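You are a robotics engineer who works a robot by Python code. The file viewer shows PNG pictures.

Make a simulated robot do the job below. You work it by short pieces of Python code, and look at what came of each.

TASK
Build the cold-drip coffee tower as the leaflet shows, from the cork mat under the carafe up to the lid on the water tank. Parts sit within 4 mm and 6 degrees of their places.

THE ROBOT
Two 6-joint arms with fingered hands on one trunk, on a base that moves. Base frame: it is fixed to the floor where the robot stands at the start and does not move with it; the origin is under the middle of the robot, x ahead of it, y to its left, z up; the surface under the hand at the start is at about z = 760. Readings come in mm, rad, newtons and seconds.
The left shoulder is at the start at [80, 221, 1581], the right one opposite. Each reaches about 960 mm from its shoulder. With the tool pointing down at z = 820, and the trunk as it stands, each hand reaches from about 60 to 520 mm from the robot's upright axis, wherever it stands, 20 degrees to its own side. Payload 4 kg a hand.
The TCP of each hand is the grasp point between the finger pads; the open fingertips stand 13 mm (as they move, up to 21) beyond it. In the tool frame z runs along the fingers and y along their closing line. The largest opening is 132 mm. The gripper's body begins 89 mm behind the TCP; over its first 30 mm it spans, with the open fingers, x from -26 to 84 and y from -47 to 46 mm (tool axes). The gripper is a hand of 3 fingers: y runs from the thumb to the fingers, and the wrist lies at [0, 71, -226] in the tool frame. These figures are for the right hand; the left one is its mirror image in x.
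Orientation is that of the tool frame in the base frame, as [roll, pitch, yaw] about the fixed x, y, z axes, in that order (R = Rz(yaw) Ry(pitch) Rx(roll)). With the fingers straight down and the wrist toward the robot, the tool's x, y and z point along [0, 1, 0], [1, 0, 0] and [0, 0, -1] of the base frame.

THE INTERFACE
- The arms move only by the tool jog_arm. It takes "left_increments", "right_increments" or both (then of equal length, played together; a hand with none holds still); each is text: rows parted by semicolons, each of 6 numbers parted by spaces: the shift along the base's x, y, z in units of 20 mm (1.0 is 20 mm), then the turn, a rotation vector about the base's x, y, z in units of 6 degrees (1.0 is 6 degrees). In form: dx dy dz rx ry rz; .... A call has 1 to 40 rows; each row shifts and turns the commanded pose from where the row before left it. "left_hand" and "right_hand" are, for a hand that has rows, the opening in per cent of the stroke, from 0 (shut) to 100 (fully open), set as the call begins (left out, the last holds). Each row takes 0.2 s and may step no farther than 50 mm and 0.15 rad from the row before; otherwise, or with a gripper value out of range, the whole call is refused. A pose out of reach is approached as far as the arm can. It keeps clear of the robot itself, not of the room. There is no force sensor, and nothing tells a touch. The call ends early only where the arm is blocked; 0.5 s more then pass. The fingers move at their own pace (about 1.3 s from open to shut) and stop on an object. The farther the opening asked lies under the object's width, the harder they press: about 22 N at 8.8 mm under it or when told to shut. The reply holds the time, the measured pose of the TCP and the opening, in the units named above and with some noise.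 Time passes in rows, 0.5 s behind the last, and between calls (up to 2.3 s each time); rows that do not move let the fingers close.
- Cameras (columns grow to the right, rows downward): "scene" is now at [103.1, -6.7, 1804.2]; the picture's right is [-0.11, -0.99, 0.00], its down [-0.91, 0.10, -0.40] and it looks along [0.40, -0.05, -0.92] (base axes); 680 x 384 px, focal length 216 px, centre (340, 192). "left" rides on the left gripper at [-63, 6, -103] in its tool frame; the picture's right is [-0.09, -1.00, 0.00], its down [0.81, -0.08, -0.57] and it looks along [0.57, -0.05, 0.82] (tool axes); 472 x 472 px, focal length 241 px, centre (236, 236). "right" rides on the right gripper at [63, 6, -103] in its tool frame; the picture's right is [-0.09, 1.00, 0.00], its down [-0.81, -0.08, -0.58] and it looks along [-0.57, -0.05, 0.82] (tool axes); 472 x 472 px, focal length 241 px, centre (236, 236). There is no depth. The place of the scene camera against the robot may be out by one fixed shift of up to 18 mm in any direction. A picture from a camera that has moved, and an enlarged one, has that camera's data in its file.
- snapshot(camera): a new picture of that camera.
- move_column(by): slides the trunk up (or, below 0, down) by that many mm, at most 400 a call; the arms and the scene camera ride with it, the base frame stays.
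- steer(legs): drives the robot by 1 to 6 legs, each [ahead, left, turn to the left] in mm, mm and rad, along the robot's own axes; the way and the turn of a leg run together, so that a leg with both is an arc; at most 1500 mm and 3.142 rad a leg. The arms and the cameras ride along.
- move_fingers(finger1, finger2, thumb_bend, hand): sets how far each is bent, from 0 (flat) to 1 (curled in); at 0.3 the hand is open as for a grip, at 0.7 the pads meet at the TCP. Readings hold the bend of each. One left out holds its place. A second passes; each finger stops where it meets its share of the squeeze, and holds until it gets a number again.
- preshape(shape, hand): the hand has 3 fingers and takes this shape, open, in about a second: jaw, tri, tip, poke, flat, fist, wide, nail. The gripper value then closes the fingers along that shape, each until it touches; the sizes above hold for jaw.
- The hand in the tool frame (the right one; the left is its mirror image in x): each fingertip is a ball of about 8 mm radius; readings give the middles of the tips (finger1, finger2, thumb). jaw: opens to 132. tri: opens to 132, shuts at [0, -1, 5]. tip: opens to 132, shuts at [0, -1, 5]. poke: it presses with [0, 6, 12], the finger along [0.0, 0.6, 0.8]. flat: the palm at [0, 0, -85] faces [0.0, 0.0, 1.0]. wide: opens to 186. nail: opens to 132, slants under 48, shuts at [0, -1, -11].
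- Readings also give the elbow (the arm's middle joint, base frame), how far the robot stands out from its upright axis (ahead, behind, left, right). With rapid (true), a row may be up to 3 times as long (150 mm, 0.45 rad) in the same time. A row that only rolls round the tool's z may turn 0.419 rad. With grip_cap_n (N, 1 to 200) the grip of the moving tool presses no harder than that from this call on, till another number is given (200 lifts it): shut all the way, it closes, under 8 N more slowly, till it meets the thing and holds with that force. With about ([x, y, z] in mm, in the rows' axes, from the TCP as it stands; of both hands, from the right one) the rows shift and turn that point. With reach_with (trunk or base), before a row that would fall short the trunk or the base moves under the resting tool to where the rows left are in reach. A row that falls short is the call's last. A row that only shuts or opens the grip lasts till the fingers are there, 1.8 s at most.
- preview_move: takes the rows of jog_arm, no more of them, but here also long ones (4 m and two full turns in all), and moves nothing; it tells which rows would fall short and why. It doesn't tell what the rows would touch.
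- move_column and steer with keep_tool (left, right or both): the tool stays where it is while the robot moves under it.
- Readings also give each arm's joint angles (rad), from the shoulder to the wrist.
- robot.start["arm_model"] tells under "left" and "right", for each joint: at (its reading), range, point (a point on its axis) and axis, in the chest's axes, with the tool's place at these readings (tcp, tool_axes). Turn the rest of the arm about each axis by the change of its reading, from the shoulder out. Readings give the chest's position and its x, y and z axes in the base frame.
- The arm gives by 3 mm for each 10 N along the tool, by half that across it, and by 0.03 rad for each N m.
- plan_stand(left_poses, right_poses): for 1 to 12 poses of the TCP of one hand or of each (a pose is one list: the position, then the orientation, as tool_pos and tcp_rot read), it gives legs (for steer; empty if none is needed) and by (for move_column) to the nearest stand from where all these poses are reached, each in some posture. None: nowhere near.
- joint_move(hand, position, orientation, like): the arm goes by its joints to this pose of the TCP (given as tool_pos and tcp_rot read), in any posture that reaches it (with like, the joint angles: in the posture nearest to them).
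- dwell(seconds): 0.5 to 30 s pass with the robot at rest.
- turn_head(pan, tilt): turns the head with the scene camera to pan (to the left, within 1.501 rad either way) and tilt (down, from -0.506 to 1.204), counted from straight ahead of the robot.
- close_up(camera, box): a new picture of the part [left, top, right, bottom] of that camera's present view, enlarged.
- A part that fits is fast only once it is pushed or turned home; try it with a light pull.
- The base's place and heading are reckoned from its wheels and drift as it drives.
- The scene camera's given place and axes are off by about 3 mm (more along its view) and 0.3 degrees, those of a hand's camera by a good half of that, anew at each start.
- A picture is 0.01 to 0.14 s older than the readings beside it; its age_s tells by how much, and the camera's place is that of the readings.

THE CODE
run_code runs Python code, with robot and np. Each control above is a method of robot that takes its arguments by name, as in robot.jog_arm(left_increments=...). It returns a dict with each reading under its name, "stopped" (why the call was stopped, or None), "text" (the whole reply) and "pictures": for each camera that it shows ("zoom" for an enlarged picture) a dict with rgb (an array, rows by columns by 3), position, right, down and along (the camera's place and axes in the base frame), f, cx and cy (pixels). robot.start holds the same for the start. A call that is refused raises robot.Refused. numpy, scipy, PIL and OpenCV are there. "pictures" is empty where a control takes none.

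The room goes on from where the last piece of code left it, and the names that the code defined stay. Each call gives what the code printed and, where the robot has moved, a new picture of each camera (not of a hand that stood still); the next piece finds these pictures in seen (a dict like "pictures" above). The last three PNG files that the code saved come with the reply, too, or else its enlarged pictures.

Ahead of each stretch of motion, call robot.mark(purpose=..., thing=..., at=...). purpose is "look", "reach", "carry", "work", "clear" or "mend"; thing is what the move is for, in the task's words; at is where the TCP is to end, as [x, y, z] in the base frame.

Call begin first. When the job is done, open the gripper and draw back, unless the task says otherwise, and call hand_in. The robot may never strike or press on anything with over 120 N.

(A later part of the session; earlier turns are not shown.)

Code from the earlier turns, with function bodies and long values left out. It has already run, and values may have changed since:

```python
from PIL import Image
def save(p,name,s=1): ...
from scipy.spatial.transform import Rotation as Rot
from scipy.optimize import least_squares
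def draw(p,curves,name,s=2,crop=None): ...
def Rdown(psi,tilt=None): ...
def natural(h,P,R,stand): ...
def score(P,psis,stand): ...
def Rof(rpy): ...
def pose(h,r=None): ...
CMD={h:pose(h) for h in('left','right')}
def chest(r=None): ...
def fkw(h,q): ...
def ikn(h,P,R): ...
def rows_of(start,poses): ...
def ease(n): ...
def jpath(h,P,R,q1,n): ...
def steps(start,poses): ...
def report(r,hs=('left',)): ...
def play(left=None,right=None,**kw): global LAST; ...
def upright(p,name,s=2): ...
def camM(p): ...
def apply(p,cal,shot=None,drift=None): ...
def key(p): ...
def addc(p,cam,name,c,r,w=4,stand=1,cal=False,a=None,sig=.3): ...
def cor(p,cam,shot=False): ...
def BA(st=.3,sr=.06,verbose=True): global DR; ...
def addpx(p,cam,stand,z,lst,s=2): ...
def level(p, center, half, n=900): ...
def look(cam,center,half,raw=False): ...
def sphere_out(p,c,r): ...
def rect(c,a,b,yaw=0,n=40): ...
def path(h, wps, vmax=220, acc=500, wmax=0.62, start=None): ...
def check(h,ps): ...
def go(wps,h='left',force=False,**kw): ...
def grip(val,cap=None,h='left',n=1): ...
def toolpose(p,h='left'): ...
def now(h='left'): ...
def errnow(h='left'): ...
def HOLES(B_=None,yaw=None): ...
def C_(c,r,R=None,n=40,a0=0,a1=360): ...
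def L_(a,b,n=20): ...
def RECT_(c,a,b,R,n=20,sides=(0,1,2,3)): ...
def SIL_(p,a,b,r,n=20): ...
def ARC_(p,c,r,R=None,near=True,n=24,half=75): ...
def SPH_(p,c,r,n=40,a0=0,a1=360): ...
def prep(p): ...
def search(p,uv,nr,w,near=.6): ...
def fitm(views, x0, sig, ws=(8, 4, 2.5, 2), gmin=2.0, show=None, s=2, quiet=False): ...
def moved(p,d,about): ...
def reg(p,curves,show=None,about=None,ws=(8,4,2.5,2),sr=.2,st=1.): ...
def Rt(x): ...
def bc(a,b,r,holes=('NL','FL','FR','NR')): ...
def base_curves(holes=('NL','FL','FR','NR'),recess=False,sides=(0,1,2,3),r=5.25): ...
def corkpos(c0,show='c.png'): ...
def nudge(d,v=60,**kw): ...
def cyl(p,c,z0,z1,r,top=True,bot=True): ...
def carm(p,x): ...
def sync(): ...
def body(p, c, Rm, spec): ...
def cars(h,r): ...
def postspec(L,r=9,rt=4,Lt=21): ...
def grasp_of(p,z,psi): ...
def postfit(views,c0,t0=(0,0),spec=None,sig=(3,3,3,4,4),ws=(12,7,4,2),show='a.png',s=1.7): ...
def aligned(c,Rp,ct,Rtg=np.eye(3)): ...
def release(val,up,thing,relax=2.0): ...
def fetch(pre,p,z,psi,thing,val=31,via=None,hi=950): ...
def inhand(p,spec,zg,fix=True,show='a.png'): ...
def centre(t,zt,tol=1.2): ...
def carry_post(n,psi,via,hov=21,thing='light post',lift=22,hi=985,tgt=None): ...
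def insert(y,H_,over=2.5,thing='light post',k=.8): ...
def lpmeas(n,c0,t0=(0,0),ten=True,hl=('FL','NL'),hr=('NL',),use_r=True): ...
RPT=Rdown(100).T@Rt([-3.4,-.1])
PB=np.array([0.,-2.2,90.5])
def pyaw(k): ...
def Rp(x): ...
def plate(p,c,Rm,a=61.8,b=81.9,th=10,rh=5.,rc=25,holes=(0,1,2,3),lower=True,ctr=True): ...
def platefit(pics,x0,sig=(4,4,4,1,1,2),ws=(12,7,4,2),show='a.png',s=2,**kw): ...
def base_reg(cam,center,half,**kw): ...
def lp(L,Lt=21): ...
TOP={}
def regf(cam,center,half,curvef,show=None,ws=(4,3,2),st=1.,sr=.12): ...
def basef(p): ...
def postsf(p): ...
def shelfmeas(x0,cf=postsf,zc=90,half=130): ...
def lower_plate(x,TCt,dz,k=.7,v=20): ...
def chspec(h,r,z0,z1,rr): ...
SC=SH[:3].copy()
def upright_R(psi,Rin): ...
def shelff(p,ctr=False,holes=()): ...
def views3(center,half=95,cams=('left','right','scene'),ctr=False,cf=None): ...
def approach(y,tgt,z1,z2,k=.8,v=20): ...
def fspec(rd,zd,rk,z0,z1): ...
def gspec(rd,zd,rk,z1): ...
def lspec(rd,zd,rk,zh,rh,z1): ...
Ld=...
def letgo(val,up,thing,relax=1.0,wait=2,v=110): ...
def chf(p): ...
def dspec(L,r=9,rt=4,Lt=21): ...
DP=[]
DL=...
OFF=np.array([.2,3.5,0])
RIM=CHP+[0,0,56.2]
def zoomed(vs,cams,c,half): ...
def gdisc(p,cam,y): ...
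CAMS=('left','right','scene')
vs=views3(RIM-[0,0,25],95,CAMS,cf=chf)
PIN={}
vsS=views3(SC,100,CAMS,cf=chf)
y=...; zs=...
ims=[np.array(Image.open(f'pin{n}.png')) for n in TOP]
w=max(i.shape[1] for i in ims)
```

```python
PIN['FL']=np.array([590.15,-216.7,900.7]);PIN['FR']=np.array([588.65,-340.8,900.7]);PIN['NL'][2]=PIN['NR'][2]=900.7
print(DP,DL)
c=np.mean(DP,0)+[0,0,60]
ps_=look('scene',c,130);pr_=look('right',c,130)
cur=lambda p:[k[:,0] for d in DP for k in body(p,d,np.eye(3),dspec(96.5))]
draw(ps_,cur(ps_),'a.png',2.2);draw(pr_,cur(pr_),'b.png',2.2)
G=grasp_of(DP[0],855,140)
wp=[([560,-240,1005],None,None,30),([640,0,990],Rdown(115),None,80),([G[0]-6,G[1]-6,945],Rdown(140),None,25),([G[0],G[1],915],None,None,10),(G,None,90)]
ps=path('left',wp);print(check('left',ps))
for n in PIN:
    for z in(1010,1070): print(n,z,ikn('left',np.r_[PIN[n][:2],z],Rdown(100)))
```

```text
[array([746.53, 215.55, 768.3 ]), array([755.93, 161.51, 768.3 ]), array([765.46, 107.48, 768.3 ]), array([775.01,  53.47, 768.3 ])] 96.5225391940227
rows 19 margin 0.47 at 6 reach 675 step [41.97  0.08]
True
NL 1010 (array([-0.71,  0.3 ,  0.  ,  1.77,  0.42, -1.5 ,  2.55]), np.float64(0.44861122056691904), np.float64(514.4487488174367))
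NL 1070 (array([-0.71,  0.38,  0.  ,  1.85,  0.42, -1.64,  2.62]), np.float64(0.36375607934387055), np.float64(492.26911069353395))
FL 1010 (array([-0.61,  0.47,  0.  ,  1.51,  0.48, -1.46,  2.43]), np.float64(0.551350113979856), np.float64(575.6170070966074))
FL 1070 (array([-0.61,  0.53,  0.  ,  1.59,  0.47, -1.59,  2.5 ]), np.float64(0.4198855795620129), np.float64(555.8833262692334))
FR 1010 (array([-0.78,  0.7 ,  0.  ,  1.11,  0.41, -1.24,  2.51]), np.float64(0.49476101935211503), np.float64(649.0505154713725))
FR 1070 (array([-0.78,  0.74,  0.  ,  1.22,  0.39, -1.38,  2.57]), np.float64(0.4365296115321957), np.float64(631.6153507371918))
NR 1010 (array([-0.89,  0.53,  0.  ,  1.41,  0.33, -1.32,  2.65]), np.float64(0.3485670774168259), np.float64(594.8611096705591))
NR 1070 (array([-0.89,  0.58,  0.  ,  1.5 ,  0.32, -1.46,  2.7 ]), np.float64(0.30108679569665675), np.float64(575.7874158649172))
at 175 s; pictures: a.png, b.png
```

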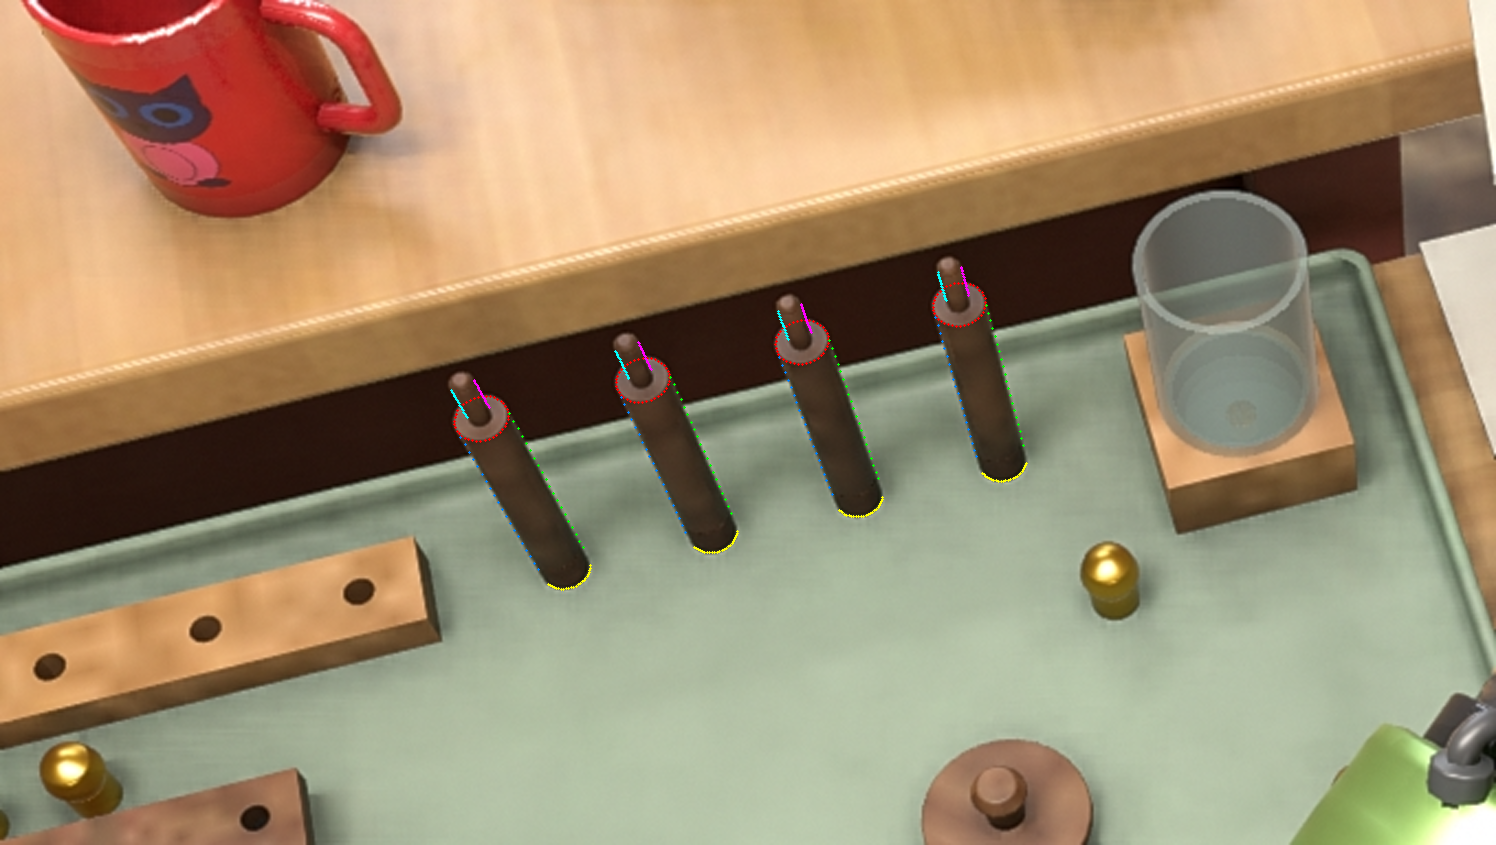

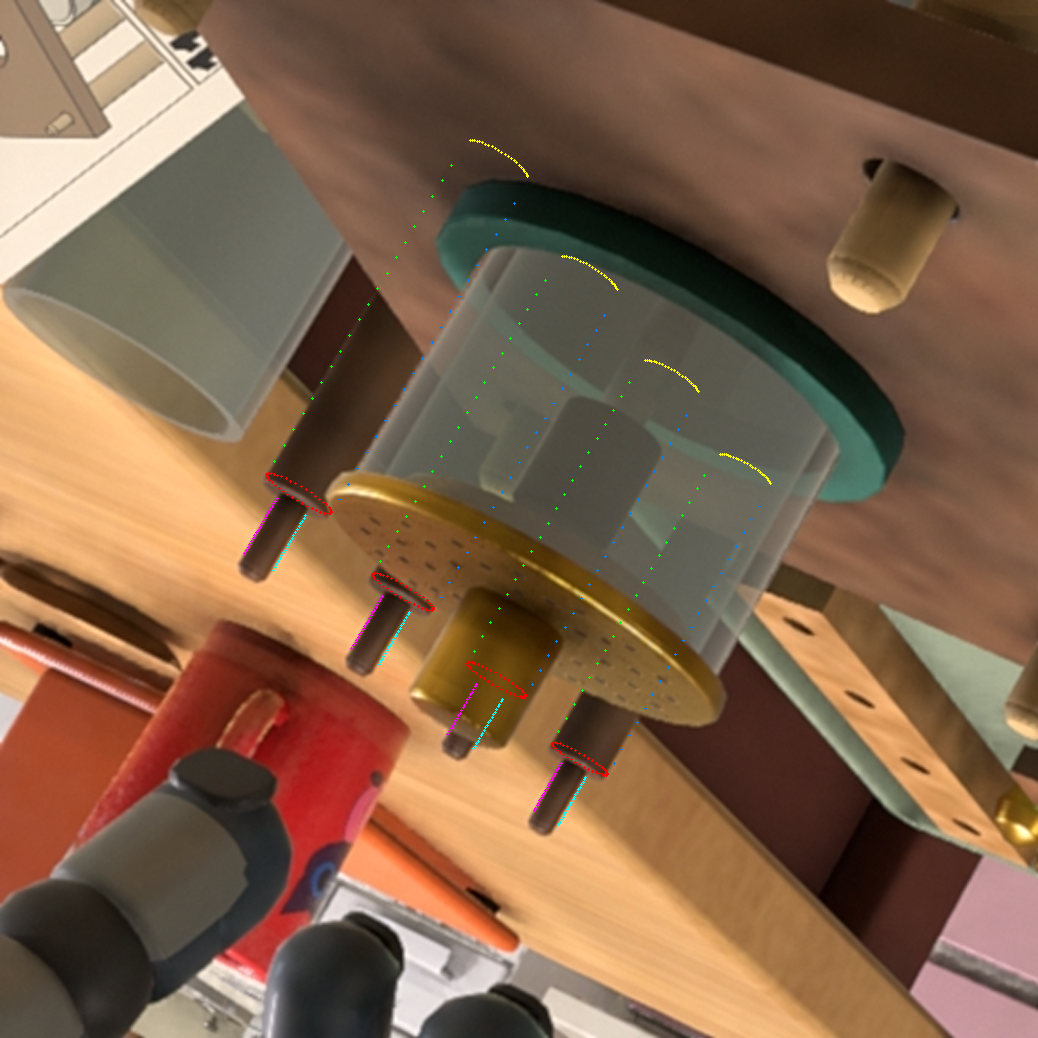

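```python
OFF=np.array([0.3,3.0,0.]);DS=dspec(96.5,9,3.8,23)
G=grasp_of(DP[0],855,140)
wp=[([560,-240,1005],None,None,30),([640,0,990],Rdown(115),None,80),([G[0]-6,G[1]-6,945],Rdown(140),None,25),([G[0],G[1],915],None,None,10),(G,None,90)]
robot.mark(purpose='reach',thing='dark post',at=G.tolist())
r=go(wp,left_hand=31)
y,t=inhand(DP[0],DS,86.7)
```

```text
rows 19 margin 0.47 at 6 reach 675 step [41.98  0.08]
left t 180.3 pos [748.8 214.1 856.4] err [-0.23  0.25  1.4 ] rot err deg [-0.29  0.36 -0.18] w 40.7 chest z 1451.4 stopped None
now [749.18 213.52 855.84] err [ 0.15 -0.33  0.84] rot [-0.19  0.43 -0.28]
  fit [747.04 217.11 767.41   0.05  -0.07] sd [0.08 0.08 0.27 0.06 0.06] inl ['110/144']
in tool [-1.37  3.94  1.74]
at 180 s; pictures: scene, left, a.png
```

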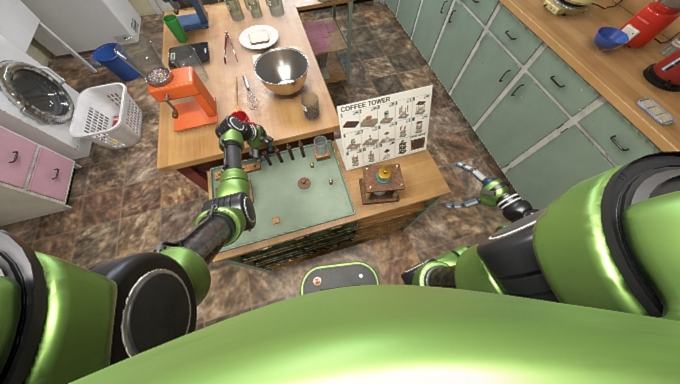

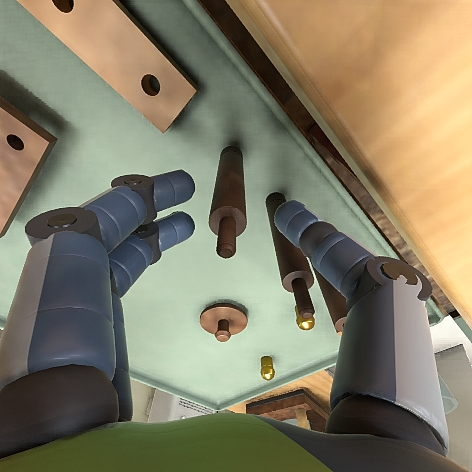

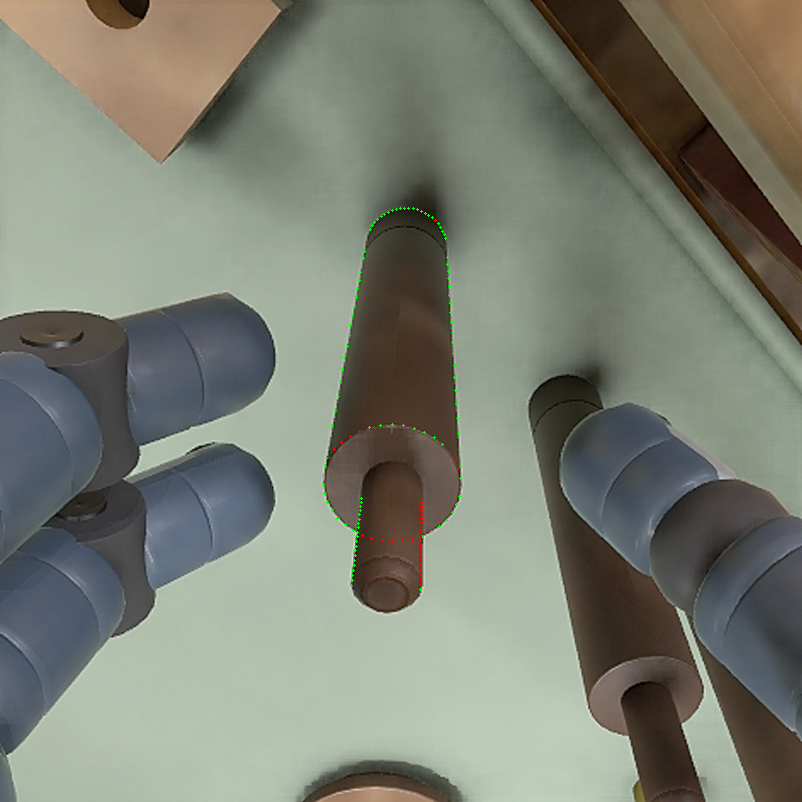

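```python
lK0=look('left',[705,15,780],60);lK1=look('left',[612,-70,780],60);lL=look('left',Ld[:2].tolist()+[780],60)
centre(t,0.8)
r=grip(0,cap=20)
P,R=errnow();pic=look('left',DP[0]+[0,0,68],60)
y=postfit([pic],y[:3],spec=DS,sig=(3,3,1,3,3),ws=(14,8,4,2));print(R.T@(y[:3]-P),np.degrees(Rot.from_matrix(R.T@Rt(y[3:5])@R).as_rotvec()))
```

```text
rows 1 margin 0.9 at 0 reach 675 step [2.13 0.  ]
left t 180.8 pos [749.4 215.6 855.7] err [ 0.02 -0.13  1.65] rot err deg [-0.29  0.36 -0.18] w 40.7 chest z 1451.4 stopped None
left t 182.6 pos [749.1 215.9 855.5] err [-0.28  0.17  1.45] rot err deg [-0.22  0.45 -0.18] w 10.7 chest z 1451.4 stopped None
tips [[-12.2, 12.5, 5.3], [11.8, 8.2, 4.3], [-0.4, -12.0, 3.3]] [0.67, 0.7, 0.67]
now [750.03 214.81 854.58] err [ 0.65 -0.92  0.52] rot [-0.11  0.44 -0.2 ]
  fit [747.34 216.2  768.34  -1.37   0.57] sd [0.08 0.09 0.32 0.06 0.06] inl ['101/144']
[ 0.12  2.56 86.26] [0.45 1.41 0.01]
at 183 s; pictures: scene, left, a.png
```

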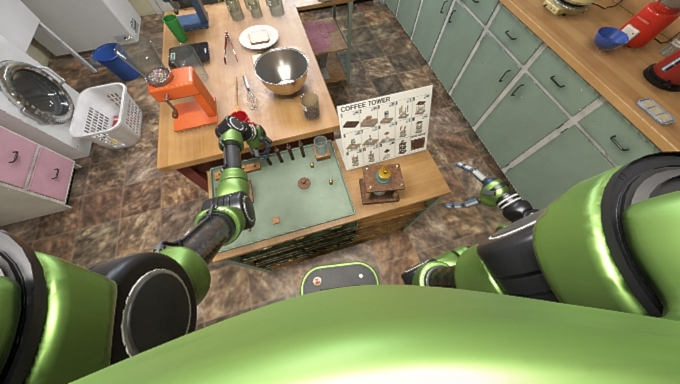

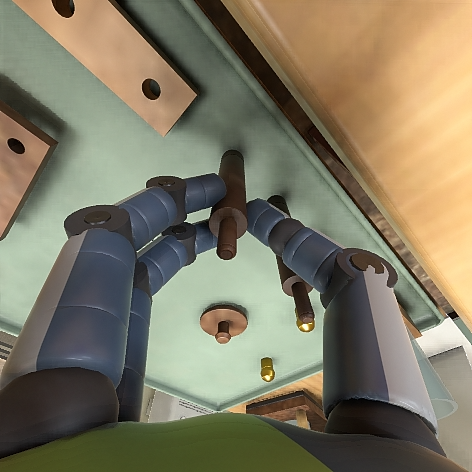

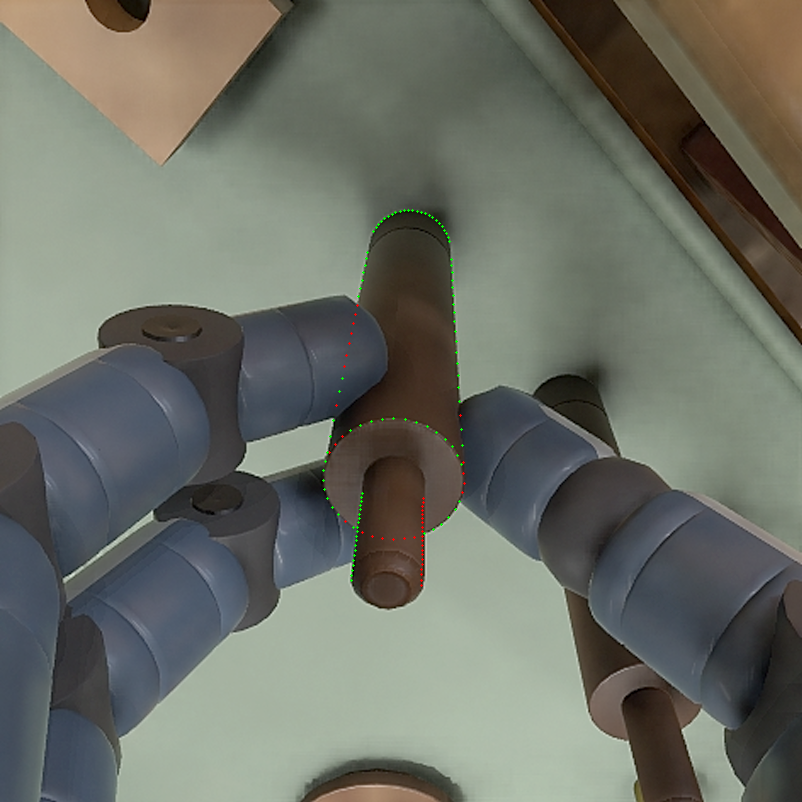

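```python
PBD=R.T@(y[:3]-P);RPD=R.T@Rt(y[3:5])
def carry_dark(n,via,psi=100,hov=24,hi=1062,over=None):
    R1=upright_R(psi,RPD);Tg=PIN[n]+[0,0,hov]-R1@PBD;P0=CMD['left'][0]
    robot.mark(purpose='carry',thing='dark post',at=(Tg-[0,0,hov]).tolist())
    wp=[(P0+[0,0,10],None,50),(P0+[-2,0,35],None,150,15)]+via+[([Tg[0],Tg[1]+10,hi],R1,None,25),(Tg+[0,0,14],None,None,8),(Tg,None,80)]
    r=go(wp);P,R=errnow();return P+R@PBD,R@RPD
def tilt_of(Rm):
    a=Rm@[0,0,1];return least_squares(lambda t:Rt(t)@[0,0,1]-a,[0,0]).x
def meas_dark(n,c,t,sig=(4,4,2,4,4),ws=(14,8,4,2),half=62):
    vs=views3(SC+[0,0,20],110,CAMS,cf=chf);zs=zoomed(vs,CAMS,c+[0,0,45],half)
    sp=dict(left=[('n',96.5,9,100),('s',2,9,70),('n',0,9),('s',100,3.8,117)],right=[('s',2,9,68),('n',0,9)],scene=[('s',2,9,60),('n',0,9)])
    y=fitm(lambda y:[(p,body(p,y[:3],Rt(y[3:5]),sp[k])) for p,k in zip(zs,CAMS)],np.r_[c,t],sig,ws=ws,show='a.png',s=1.25)
    print('bottom - pin',y[:3]-PIN[n],'tilt',y[3:]);return y,vs,zs
c,Rm=carry_dark('FR',[([690,190,960],Rdown(132),None,50),([615,-20,1055],Rdown(110),None,80)])
y,vs,zs=meas_dark('FR',c,tilt_of(Rm))
```

```text
rows 20 margin 0.31 at 9 reach 671 step [43.22  0.08]
left t 187.2 pos [ 590.6 -343.6 1009.8] err [ 2.75  1.02 -1.11] rot err deg [ 0.06  0.37 -0.16] w 9.9 chest z 1451.8 stopped None
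now [ 590.72 -343.72 1007.87] err [ 2.86  0.91 -3.04] rot [ 0.05  0.36 -0.24]
  fit [-1.37  0.47  2.09  0.06  0.14  0.09] sd [0.46 0.47 0.39 0.11 0.12 0.08] inl ['113/168']
   left shift at target [-1.93  0.51  2.4 ]
  fit [-1.33 -0.6   1.74 -0.11  0.03 -0.02] sd [0.43 0.43 0.44 0.05 0.06 0.07] inl ['209/228']
   right shift at target [-1.28 -0.82  1.03]
  fit [-1.68  0.51  1.36 -0.05  0.02  0.08] sd [0.81 0.84 0.77 0.06 0.06 0.06] inl ['177/228']
   scene shift at target [-1.67  0.33  1.42]
  fit [ 590.89 -342.92  924.48   -2.48   -0.15] sd [0.06 0.06 0.04 0.04 0.06] inl ['91/128', '47/64', '55/64']
bottom - pin [ 2.24 -2.12 23.78] tilt [-2.48 -0.15]
at 187 s; pictures: scene, left
```

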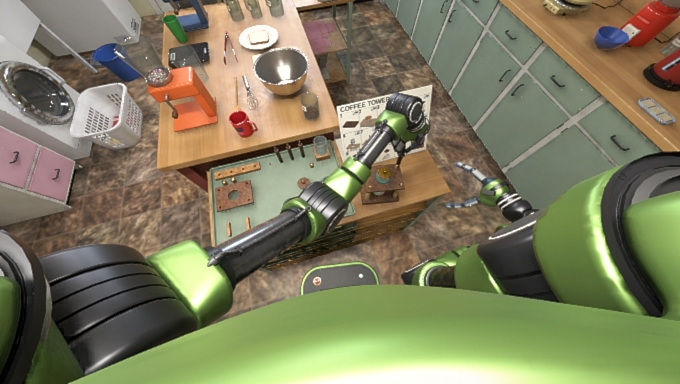

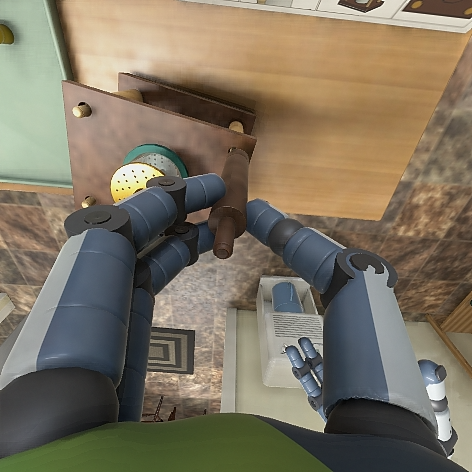

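View /a.png

```text
The path /a.png does not exist. Please provide a valid path.
```

```python
y=fitm(lambda y:[(p,body(p,y[:3],Rt(y[3:5]),sp)) for p,sp in zip(zs,[[('n',96.5,9,100),('s',2,9,70),('n',0,9),('s',100,3.8,117)],[('s',2,9,68),('n',0,9)],[('s',2,9,60),('n',0,9)]])],y,(4,4,2,4,4),ws=(4,2),show='b.png',s=1.25)
P,R=now();print(R.T@(y[:3]-P),PBD,np.degrees(Rot.from_matrix(R.T@Rt(y[3:5])@RPD.T).as_rotvec()))
```

```text
fit [ 590.89 -342.92  924.48   -2.48   -0.15] sd [0.06 0.06 0.04 0.04 0.06] inl ['92/128', '47/64', '55/64']
[ 0.71 -0.44 83.38] [ 0.12  2.56 86.26] [  1.77   1.33 -40.05]
at 187 s; pictures: none, as the robot has not moved
```

```python
SPD=dict(left=[('n',96.5,9,100),('s',2,9,70),('n',0,9),('s',100,3.8,117)],right=[('s',2,9,68),('n',0,9)],scene=[('s',2,9,60),('n',0,9)])
def meas_dark(n,c,t,sig=(4,4,2,4,4),ws=(14,8,4,2),half=62):
    vs=views3(SC+[0,0,20],110,CAMS,cf=chf);zs=zoomed(vs,CAMS,c+[0,0,45],half)
    y=fitm(lambda y:[(p,body(p,y[:3],Rt(y[3:5]),SPD[k])) for p,k in zip(zs,CAMS)],np.r_[c,t],sig,ws=ws,show='a.png',s=1.2)
    print('bottom - pin',y[:3]-PIN[n],'tilt',y[3:]);return y,vs,zs
y,vs,zs=meas_dark('FR',y[:3],y[3:])
```

```text
fit [-1.38  0.46  2.09  0.06  0.14  0.09] sd [0.46 0.48 0.39 0.11 0.12 0.08] inl ['108/168']
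   left shift at target [-1.93  0.51  2.39]
  fit [-1.35 -0.59  1.74 -0.11  0.03 -0.02] sd [0.43 0.43 0.44 0.05 0.06 0.07] inl ['208/228']
   right shift at target [-1.28 -0.82  1.03]
  fit [-1.71  0.5   1.37 -0.05  0.02  0.07] sd [0.81 0.84 0.77 0.06 0.06 0.06] inl ['175/228']
   scene shift at target [-1.68  0.34  1.44]
  fit [ 590.93 -342.95  924.48   -2.52   -0.21] sd [0.06 0.06 0.04 0.04 0.06] inl ['88/128', '49/64', '54/64']
bottom - pin [ 2.28 -2.15 23.78] tilt [-2.52 -0.21]
at 187 s; pictures: a.png
```

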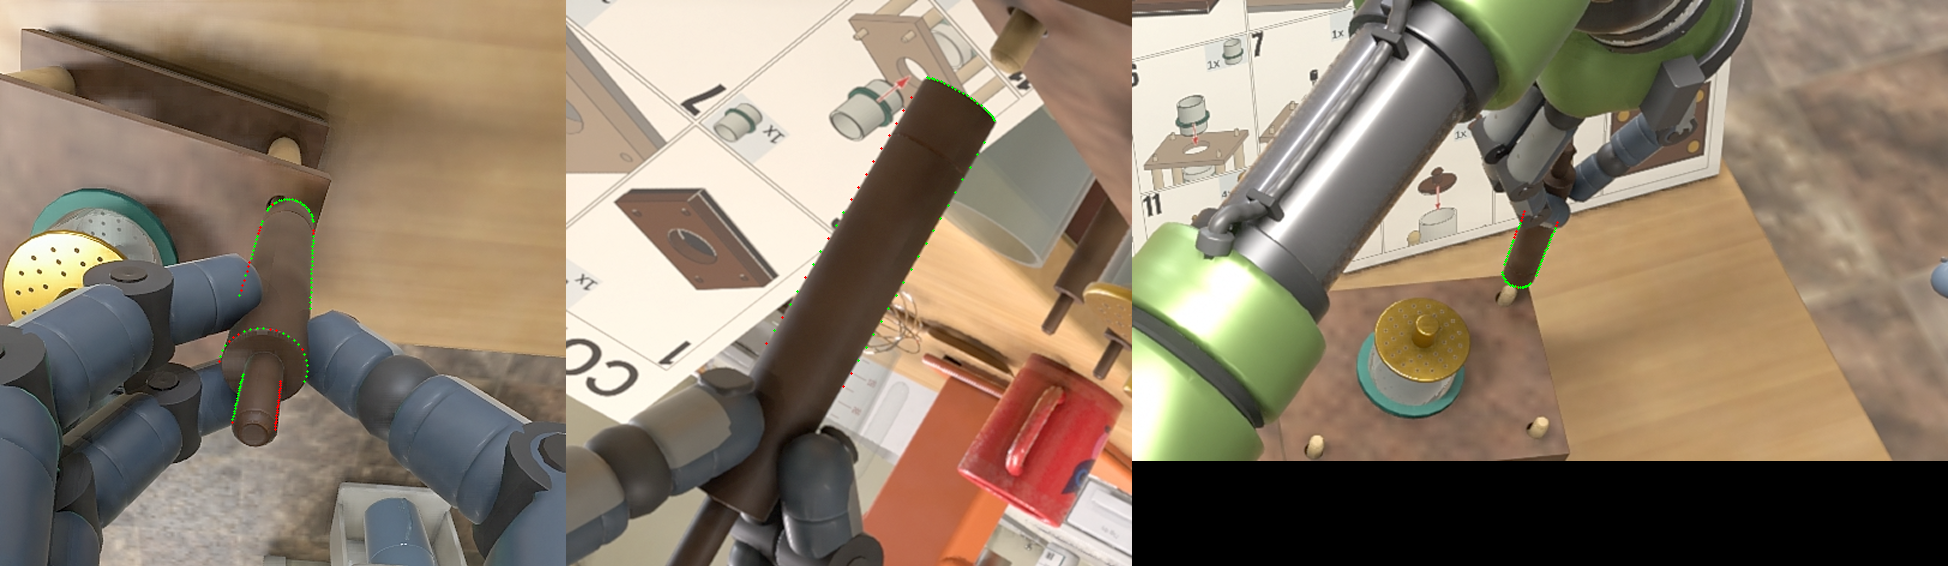

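```python
n='FR';y1=y.copy()
robot.mark(purpose='carry',thing='dark post',at=(CMD['left'][0]+PIN[n]-y[:3]).tolist())
approach(y,PIN[n],18,15,k=.8)
y,vs,zs=meas_dark(n,PIN[n]+[0,0,15],[0,0])
```

```text
rows 5 margin 0.48 at 3 reach 661 step [3.19 0.01]
left t 189.3 pos [ 587.8 -344.5 1003. ] err [1.47 2.07 0.99] rot err deg [ 0.05  0.14 -0.05] w 9.9 chest z 1451.8 stopped None
now [ 587.51 -345.75 1002.88] err [1.18 0.82 0.87] rot [ 0.07  0.24 -0.08]
  fit [-0.91  1.2   0.62  0.02  0.05  0.07] sd [0.44 0.46 0.36 0.11 0.12 0.08] inl ['114/168']
   left shift at target [-1.14  1.14  0.72]
  fit [-1.41 -0.68  1.72 -0.11  0.04 -0.01] sd [0.42 0.43 0.44 0.05 0.06 0.07] inl ['209/228']
   right shift at target [-1.4  -0.88  1.  ]
  fit [-1.73  0.69  1.62 -0.07  0.03  0.09] sd [0.81 0.85 0.78 0.06 0.06 0.06] inl ['167/228']
   scene shift at target [-1.77  0.42  1.68]
  fit [ 588.2  -340.2   917.68    0.46   -0.2 ] sd [0.06 0.06 0.04 0.04 0.07] inl ['87/128', '46/64', '53/64']
bottom - pin [-0.45  0.6  16.98] tilt [ 0.46 -0.2 ]
at 189 s; pictures: scene, left, a.png
```

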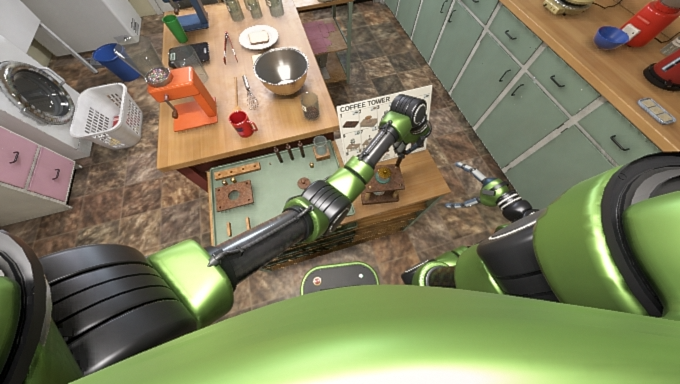

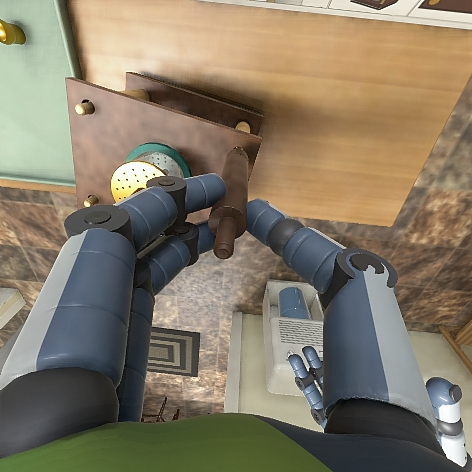

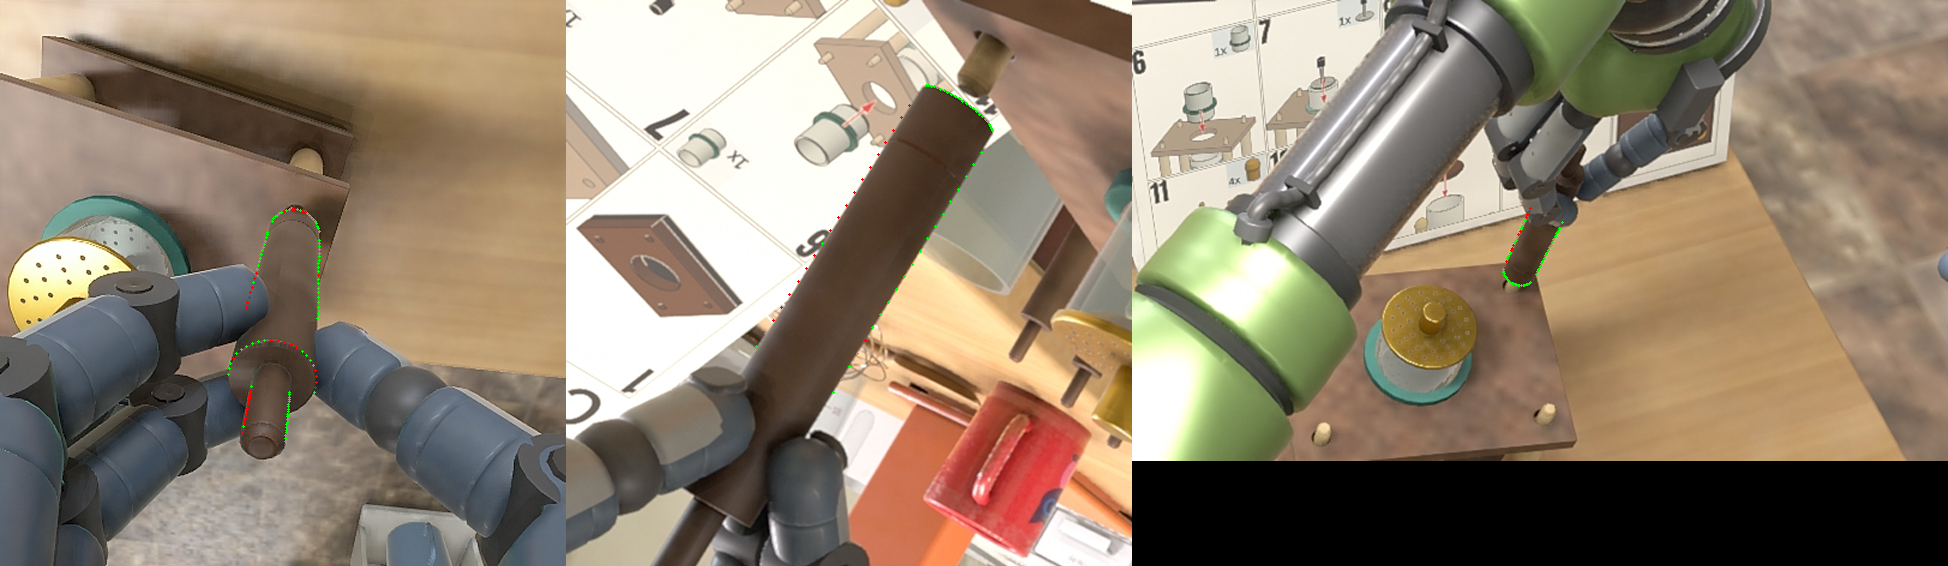

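```python
insert(y,PIN[n],over=1.5,thing='dark post',k=.6)
y,vs,zs=meas_dark(n,PIN[n],[0,0])
```

```text
rows 5 margin 0.49 at 0 reach 668 step [4.82 0.  ]
left t 190.5 pos [ 586.8 -345.   986. ] err [0.2  1.93 2.47] rot err deg [ 0.05  0.14 -0.05] w 9.7 chest z 1451.9 stopped None
now [ 586.68 -345.77  985.89] err [0.08 1.16 2.36] rot [-0.    0.13 -0.19]
  fit [-1.07  0.68  0.79  0.01  0.06  0.18] sd [0.4  0.42 0.34 0.11 0.11 0.08] inl ['121/168']
   left shift at target [-1.45  0.4   0.91]
  fit [-1.24 -0.6   1.68 -0.12  0.03  0.02] sd [0.43 0.43 0.45 0.05 0.06 0.07] inl ['208/228']
   right shift at target [-1.38 -0.74  0.95]
  fit [-1.71  0.73  1.57 -0.07  0.04  0.1 ] sd [0.82 0.85 0.78 0.06 0.06 0.06] inl ['166/228']
   scene shift at target [-1.82  0.46  1.59]
  fit [ 587.95 -340.56  900.88    0.76   -0.74] sd [0.06 0.05 0.04 0.04 0.06] inl ['90/128', '44/64', '56/64']
bottom - pin [-0.7   0.24  0.18] tilt [ 0.76 -0.74]
at 191 s; pictures: scene, left, a.png
```

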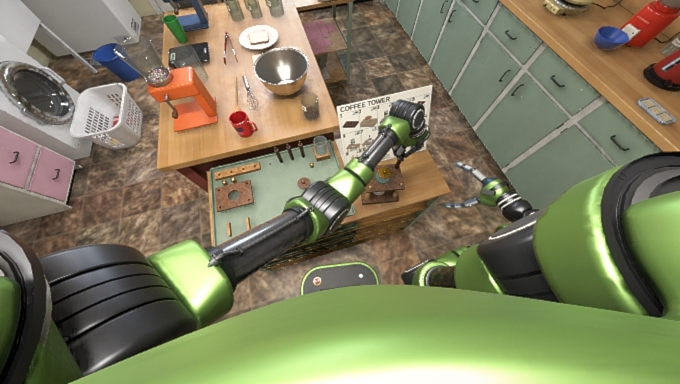

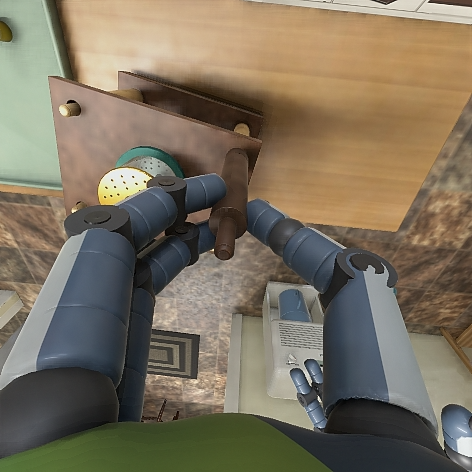

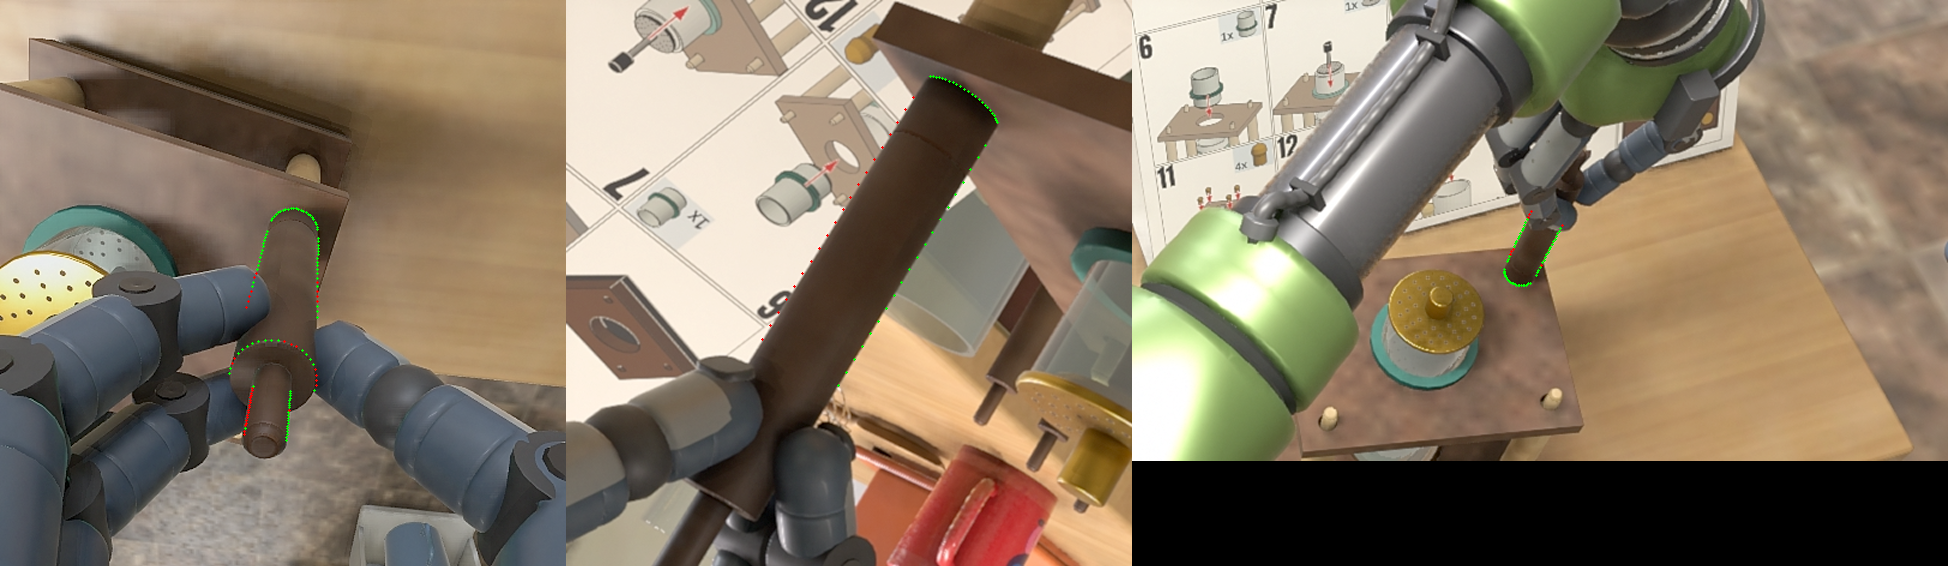

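```python
P,R=now();AXD=R.T@Rt(y[3:5])@[0,0,1];print('axis in tool',AXD,'at grip',RPD@[0,0,1],'foot',R.T@(y[:3]-P))
def next_dark(i,psi=140,up=1058,mid=None):
    pre=release(31,70,'dark post',relax=1.5);P0=pre[-1][0];G=grasp_of(DP[i]+[0.4,1.3,0],854.5,psi)
    play(left=pre,left_hand=31)
    wp=[(P0+[0,0,12],None,70),([P0[0],P0[1],up],None,160,14)]+(mid or [([P0[0]+8,max(P0[1]+60,-170),up+4],None,None,40)])+[([660,-10,1000],Rdown(118),None,70),([G[0]-6,G[1]-4,948],Rdown(psi),None,25),([G[0],G[1],915],None,None,10),(G,None,90)]
    ps=path('left',wp);assert check('left',ps)
    robot.mark(purpose='reach',thing='dark post',at=G.tolist())
    r=play(left=ps);assert not r['stopped']
    return inhand(DP[i],DS,86.7)
y,t=next_dark(1)
q=regf('right',SC+[0,0,40],110,chf);save(level(q,SC+[0,0,40],110),'b.png')
```

```text
axis in tool [-0.01  0.05 -1.  ] at grip [-0.02  0.01 -1.  ] foot [-0.43  0.08 85.17]
left t 191.5 pos [ 585.4 -345.2  985.6] err [-1.2   1.73  0.57] rot err deg [ 0.05  0.14 -0.05] w 36.1 chest z 1451.8 stopped None
rows 21 margin 0.37 at 7 reach 678 step [43.81  0.09]
left t 196.9 pos [759.4 162.1 856.3] err [0.58 0.99 1.8 ] rot err deg [0.04 0.31 0.11] w 41.6 chest z 1452.2 stopped None
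now [759.97 161.9  856.21] err [1.15 0.79 1.71] rot [0.16 0.4  0.1 ]
  fit [757.11 162.59 767.89   0.09  -0.07] sd [0.08 0.09 0.27 0.07 0.06] inl ['114/144']
in tool [1.29 2.62 1.65]
  fit [-1.5  -0.9  -0.08 -0.18  0.1  -0.02] sd [0.41 0.43 0.43 0.05 0.06 0.07] inl ['209/228']
   right shift at target [-1.53 -1.17 -1.38]
at 197 s; pictures: scene, left, a.png, b.png
```

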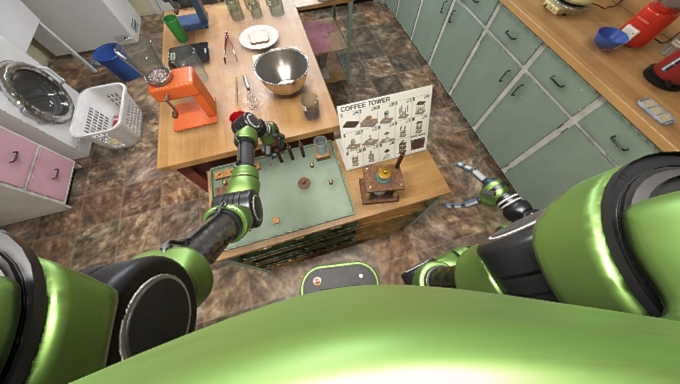

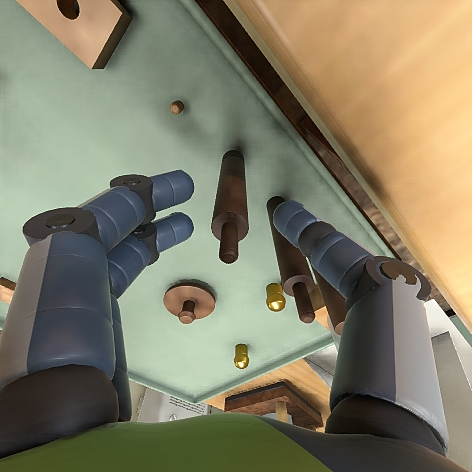

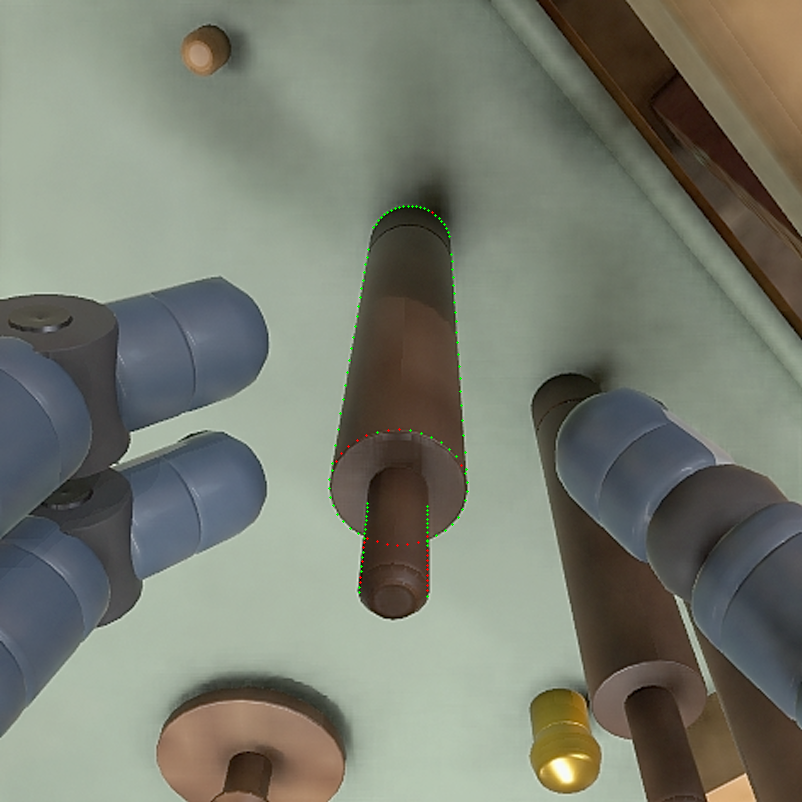

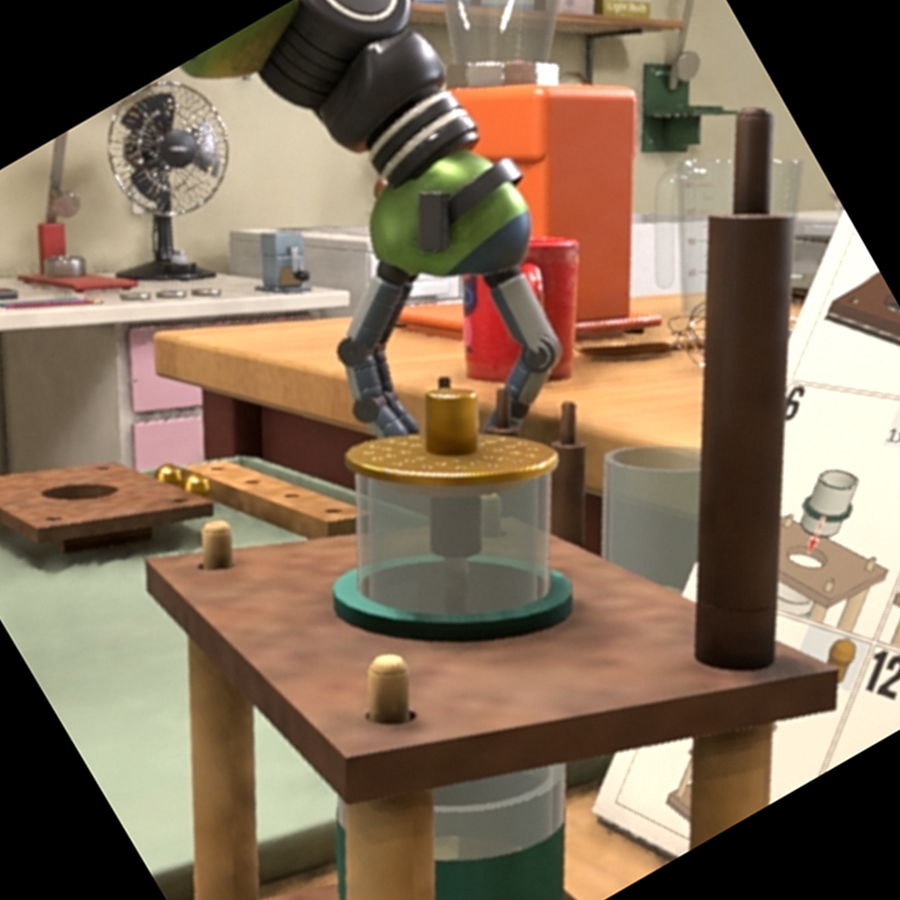

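```python
def grip_dark(y):
    r=grip(0,cap=20)
    P,R=errnow();pic=look('left',y[:3]+[0,0,68],60)
    y=postfit([pic],y[:3],spec=DS,sig=(3,3,1,3,3),ws=(14,8,4,2),show='c.png');ax=R.T@Rt(y[3:5])@[0,0,1];ft=R.T@(y[:3]-P);print('foot',ft,'axis',ax)
    return ft,ax
def setin(ft,ax,dy=0.035):
    global PBD,RPD
    a=ax+[0,dy,0];a/=np.linalg.norm(a);top=ft+ax*82
    PBD=top-a*82+[0,0,-1];RPD=Rot.align_vectors([a],[[0,0,-1]])[0].as_matrix()@np.diag([1,-1,-1]);print(PBD,RPD@[0,0,1])
def carry_dark(n,via,psi=100,hov=21,hi=1062):
    R1=upright_R(psi,RPD);Tg=PIN[n]+[0,0,hov]-R1@PBD;P0=CMD['left'][0]
    robot.mark(purpose='carry',thing='dark post',at=(Tg-[0,0,hov]).tolist())
    wp=[(P0+[0,0,14],None,45),(P0+[0,0,40],None,150,15)]+via+[([Tg[0],Tg[1]+10,hi],R1,None,25),(Tg+[0,0,14],None,None,8),(Tg,None,70)]
    r=go(wp);P,R=errnow();return P+R@PBD,R@RPD
ft,ax=grip_dark(y);setin(ft,ax)
n='NR'
c,Rm=carry_dark(n,[([695,140,960],Rdown(132),None,50),([560,-110,1055],Rdown(108),None,80)])
y,vs,zs=meas_dark(n,c,tilt_of(Rm))
```

```text
left t 198.9 pos [759.1 162.  856. ] err [0.28 0.89 1.5 ] rot err deg [0.11 0.4  0.11] w 11.4 chest z 1452.2 stopped None
tips [[-11.8, 12.3, 4.5], [12.3, 16.5, 4.6], [0.0, -7.7, 2.1]] [0.68, 0.65, 0.69]
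now [759.63 161.91 855.85] err [0.81 0.8  1.35] rot [0.16 0.48 0.1 ]
  fit [757.25 161.94 767.01   0.94  -0.58] sd [0.15 0.18 0.77 0.13 0.12] inl ['47/144']
foot [ 1.23  1.11 88.86] axis [ 0.02  0.01 -1.  ]
[ 1.23 -1.76 87.8 ] [ 0.02  0.04 -1.  ]
rows 20 margin 0.31 at 16 reach 673 step [43.28  0.07]
left t 203.9 pos [ 508.8 -340.9 1011.3] err [1.2  0.07 1.85] rot err deg [-0.12  0.08  0.04] w 10.9 chest z 1452.5 stopped None
now [ 510.05 -341.25 1010.48] err [ 2.45 -0.27  1.03] rot [-0.01  0.1  -0.03]
  fit [-2.33  0.27  0.79  0.06  0.15 -0.02] sd [0.49 0.46 0.32 0.12 0.12 0.11] inl ['110/168']
   left shift at target [-2.8   0.49  0.91]
  fit [-1.46 -1.11 -0.39 -0.14  0.09  0.01] sd [0.43 0.44 0.46 0.05 0.06 0.07] inl ['198/228']
   right shift at target [-1.66 -1.29 -1.4 ]
  fit [-0.95  0.44  1.35 -0.07  0.08  0.11] sd [0.85 0.89 0.8  0.06 0.06 0.07] inl ['125/228']
   scene shift at target [-1.62  0.19  1.09]
  fit [ 505.25 -337.11  924.02    2.19   -1.89] sd [0.09 0.11 0.1  0.07 0.13] inl ['31/128', '33/64', '25/64']
bottom - pin [ 1.08  2.65 23.32] tilt [ 2.19 -1.89]
at 204 s; pictures: scene, left, c.png, a.png
```

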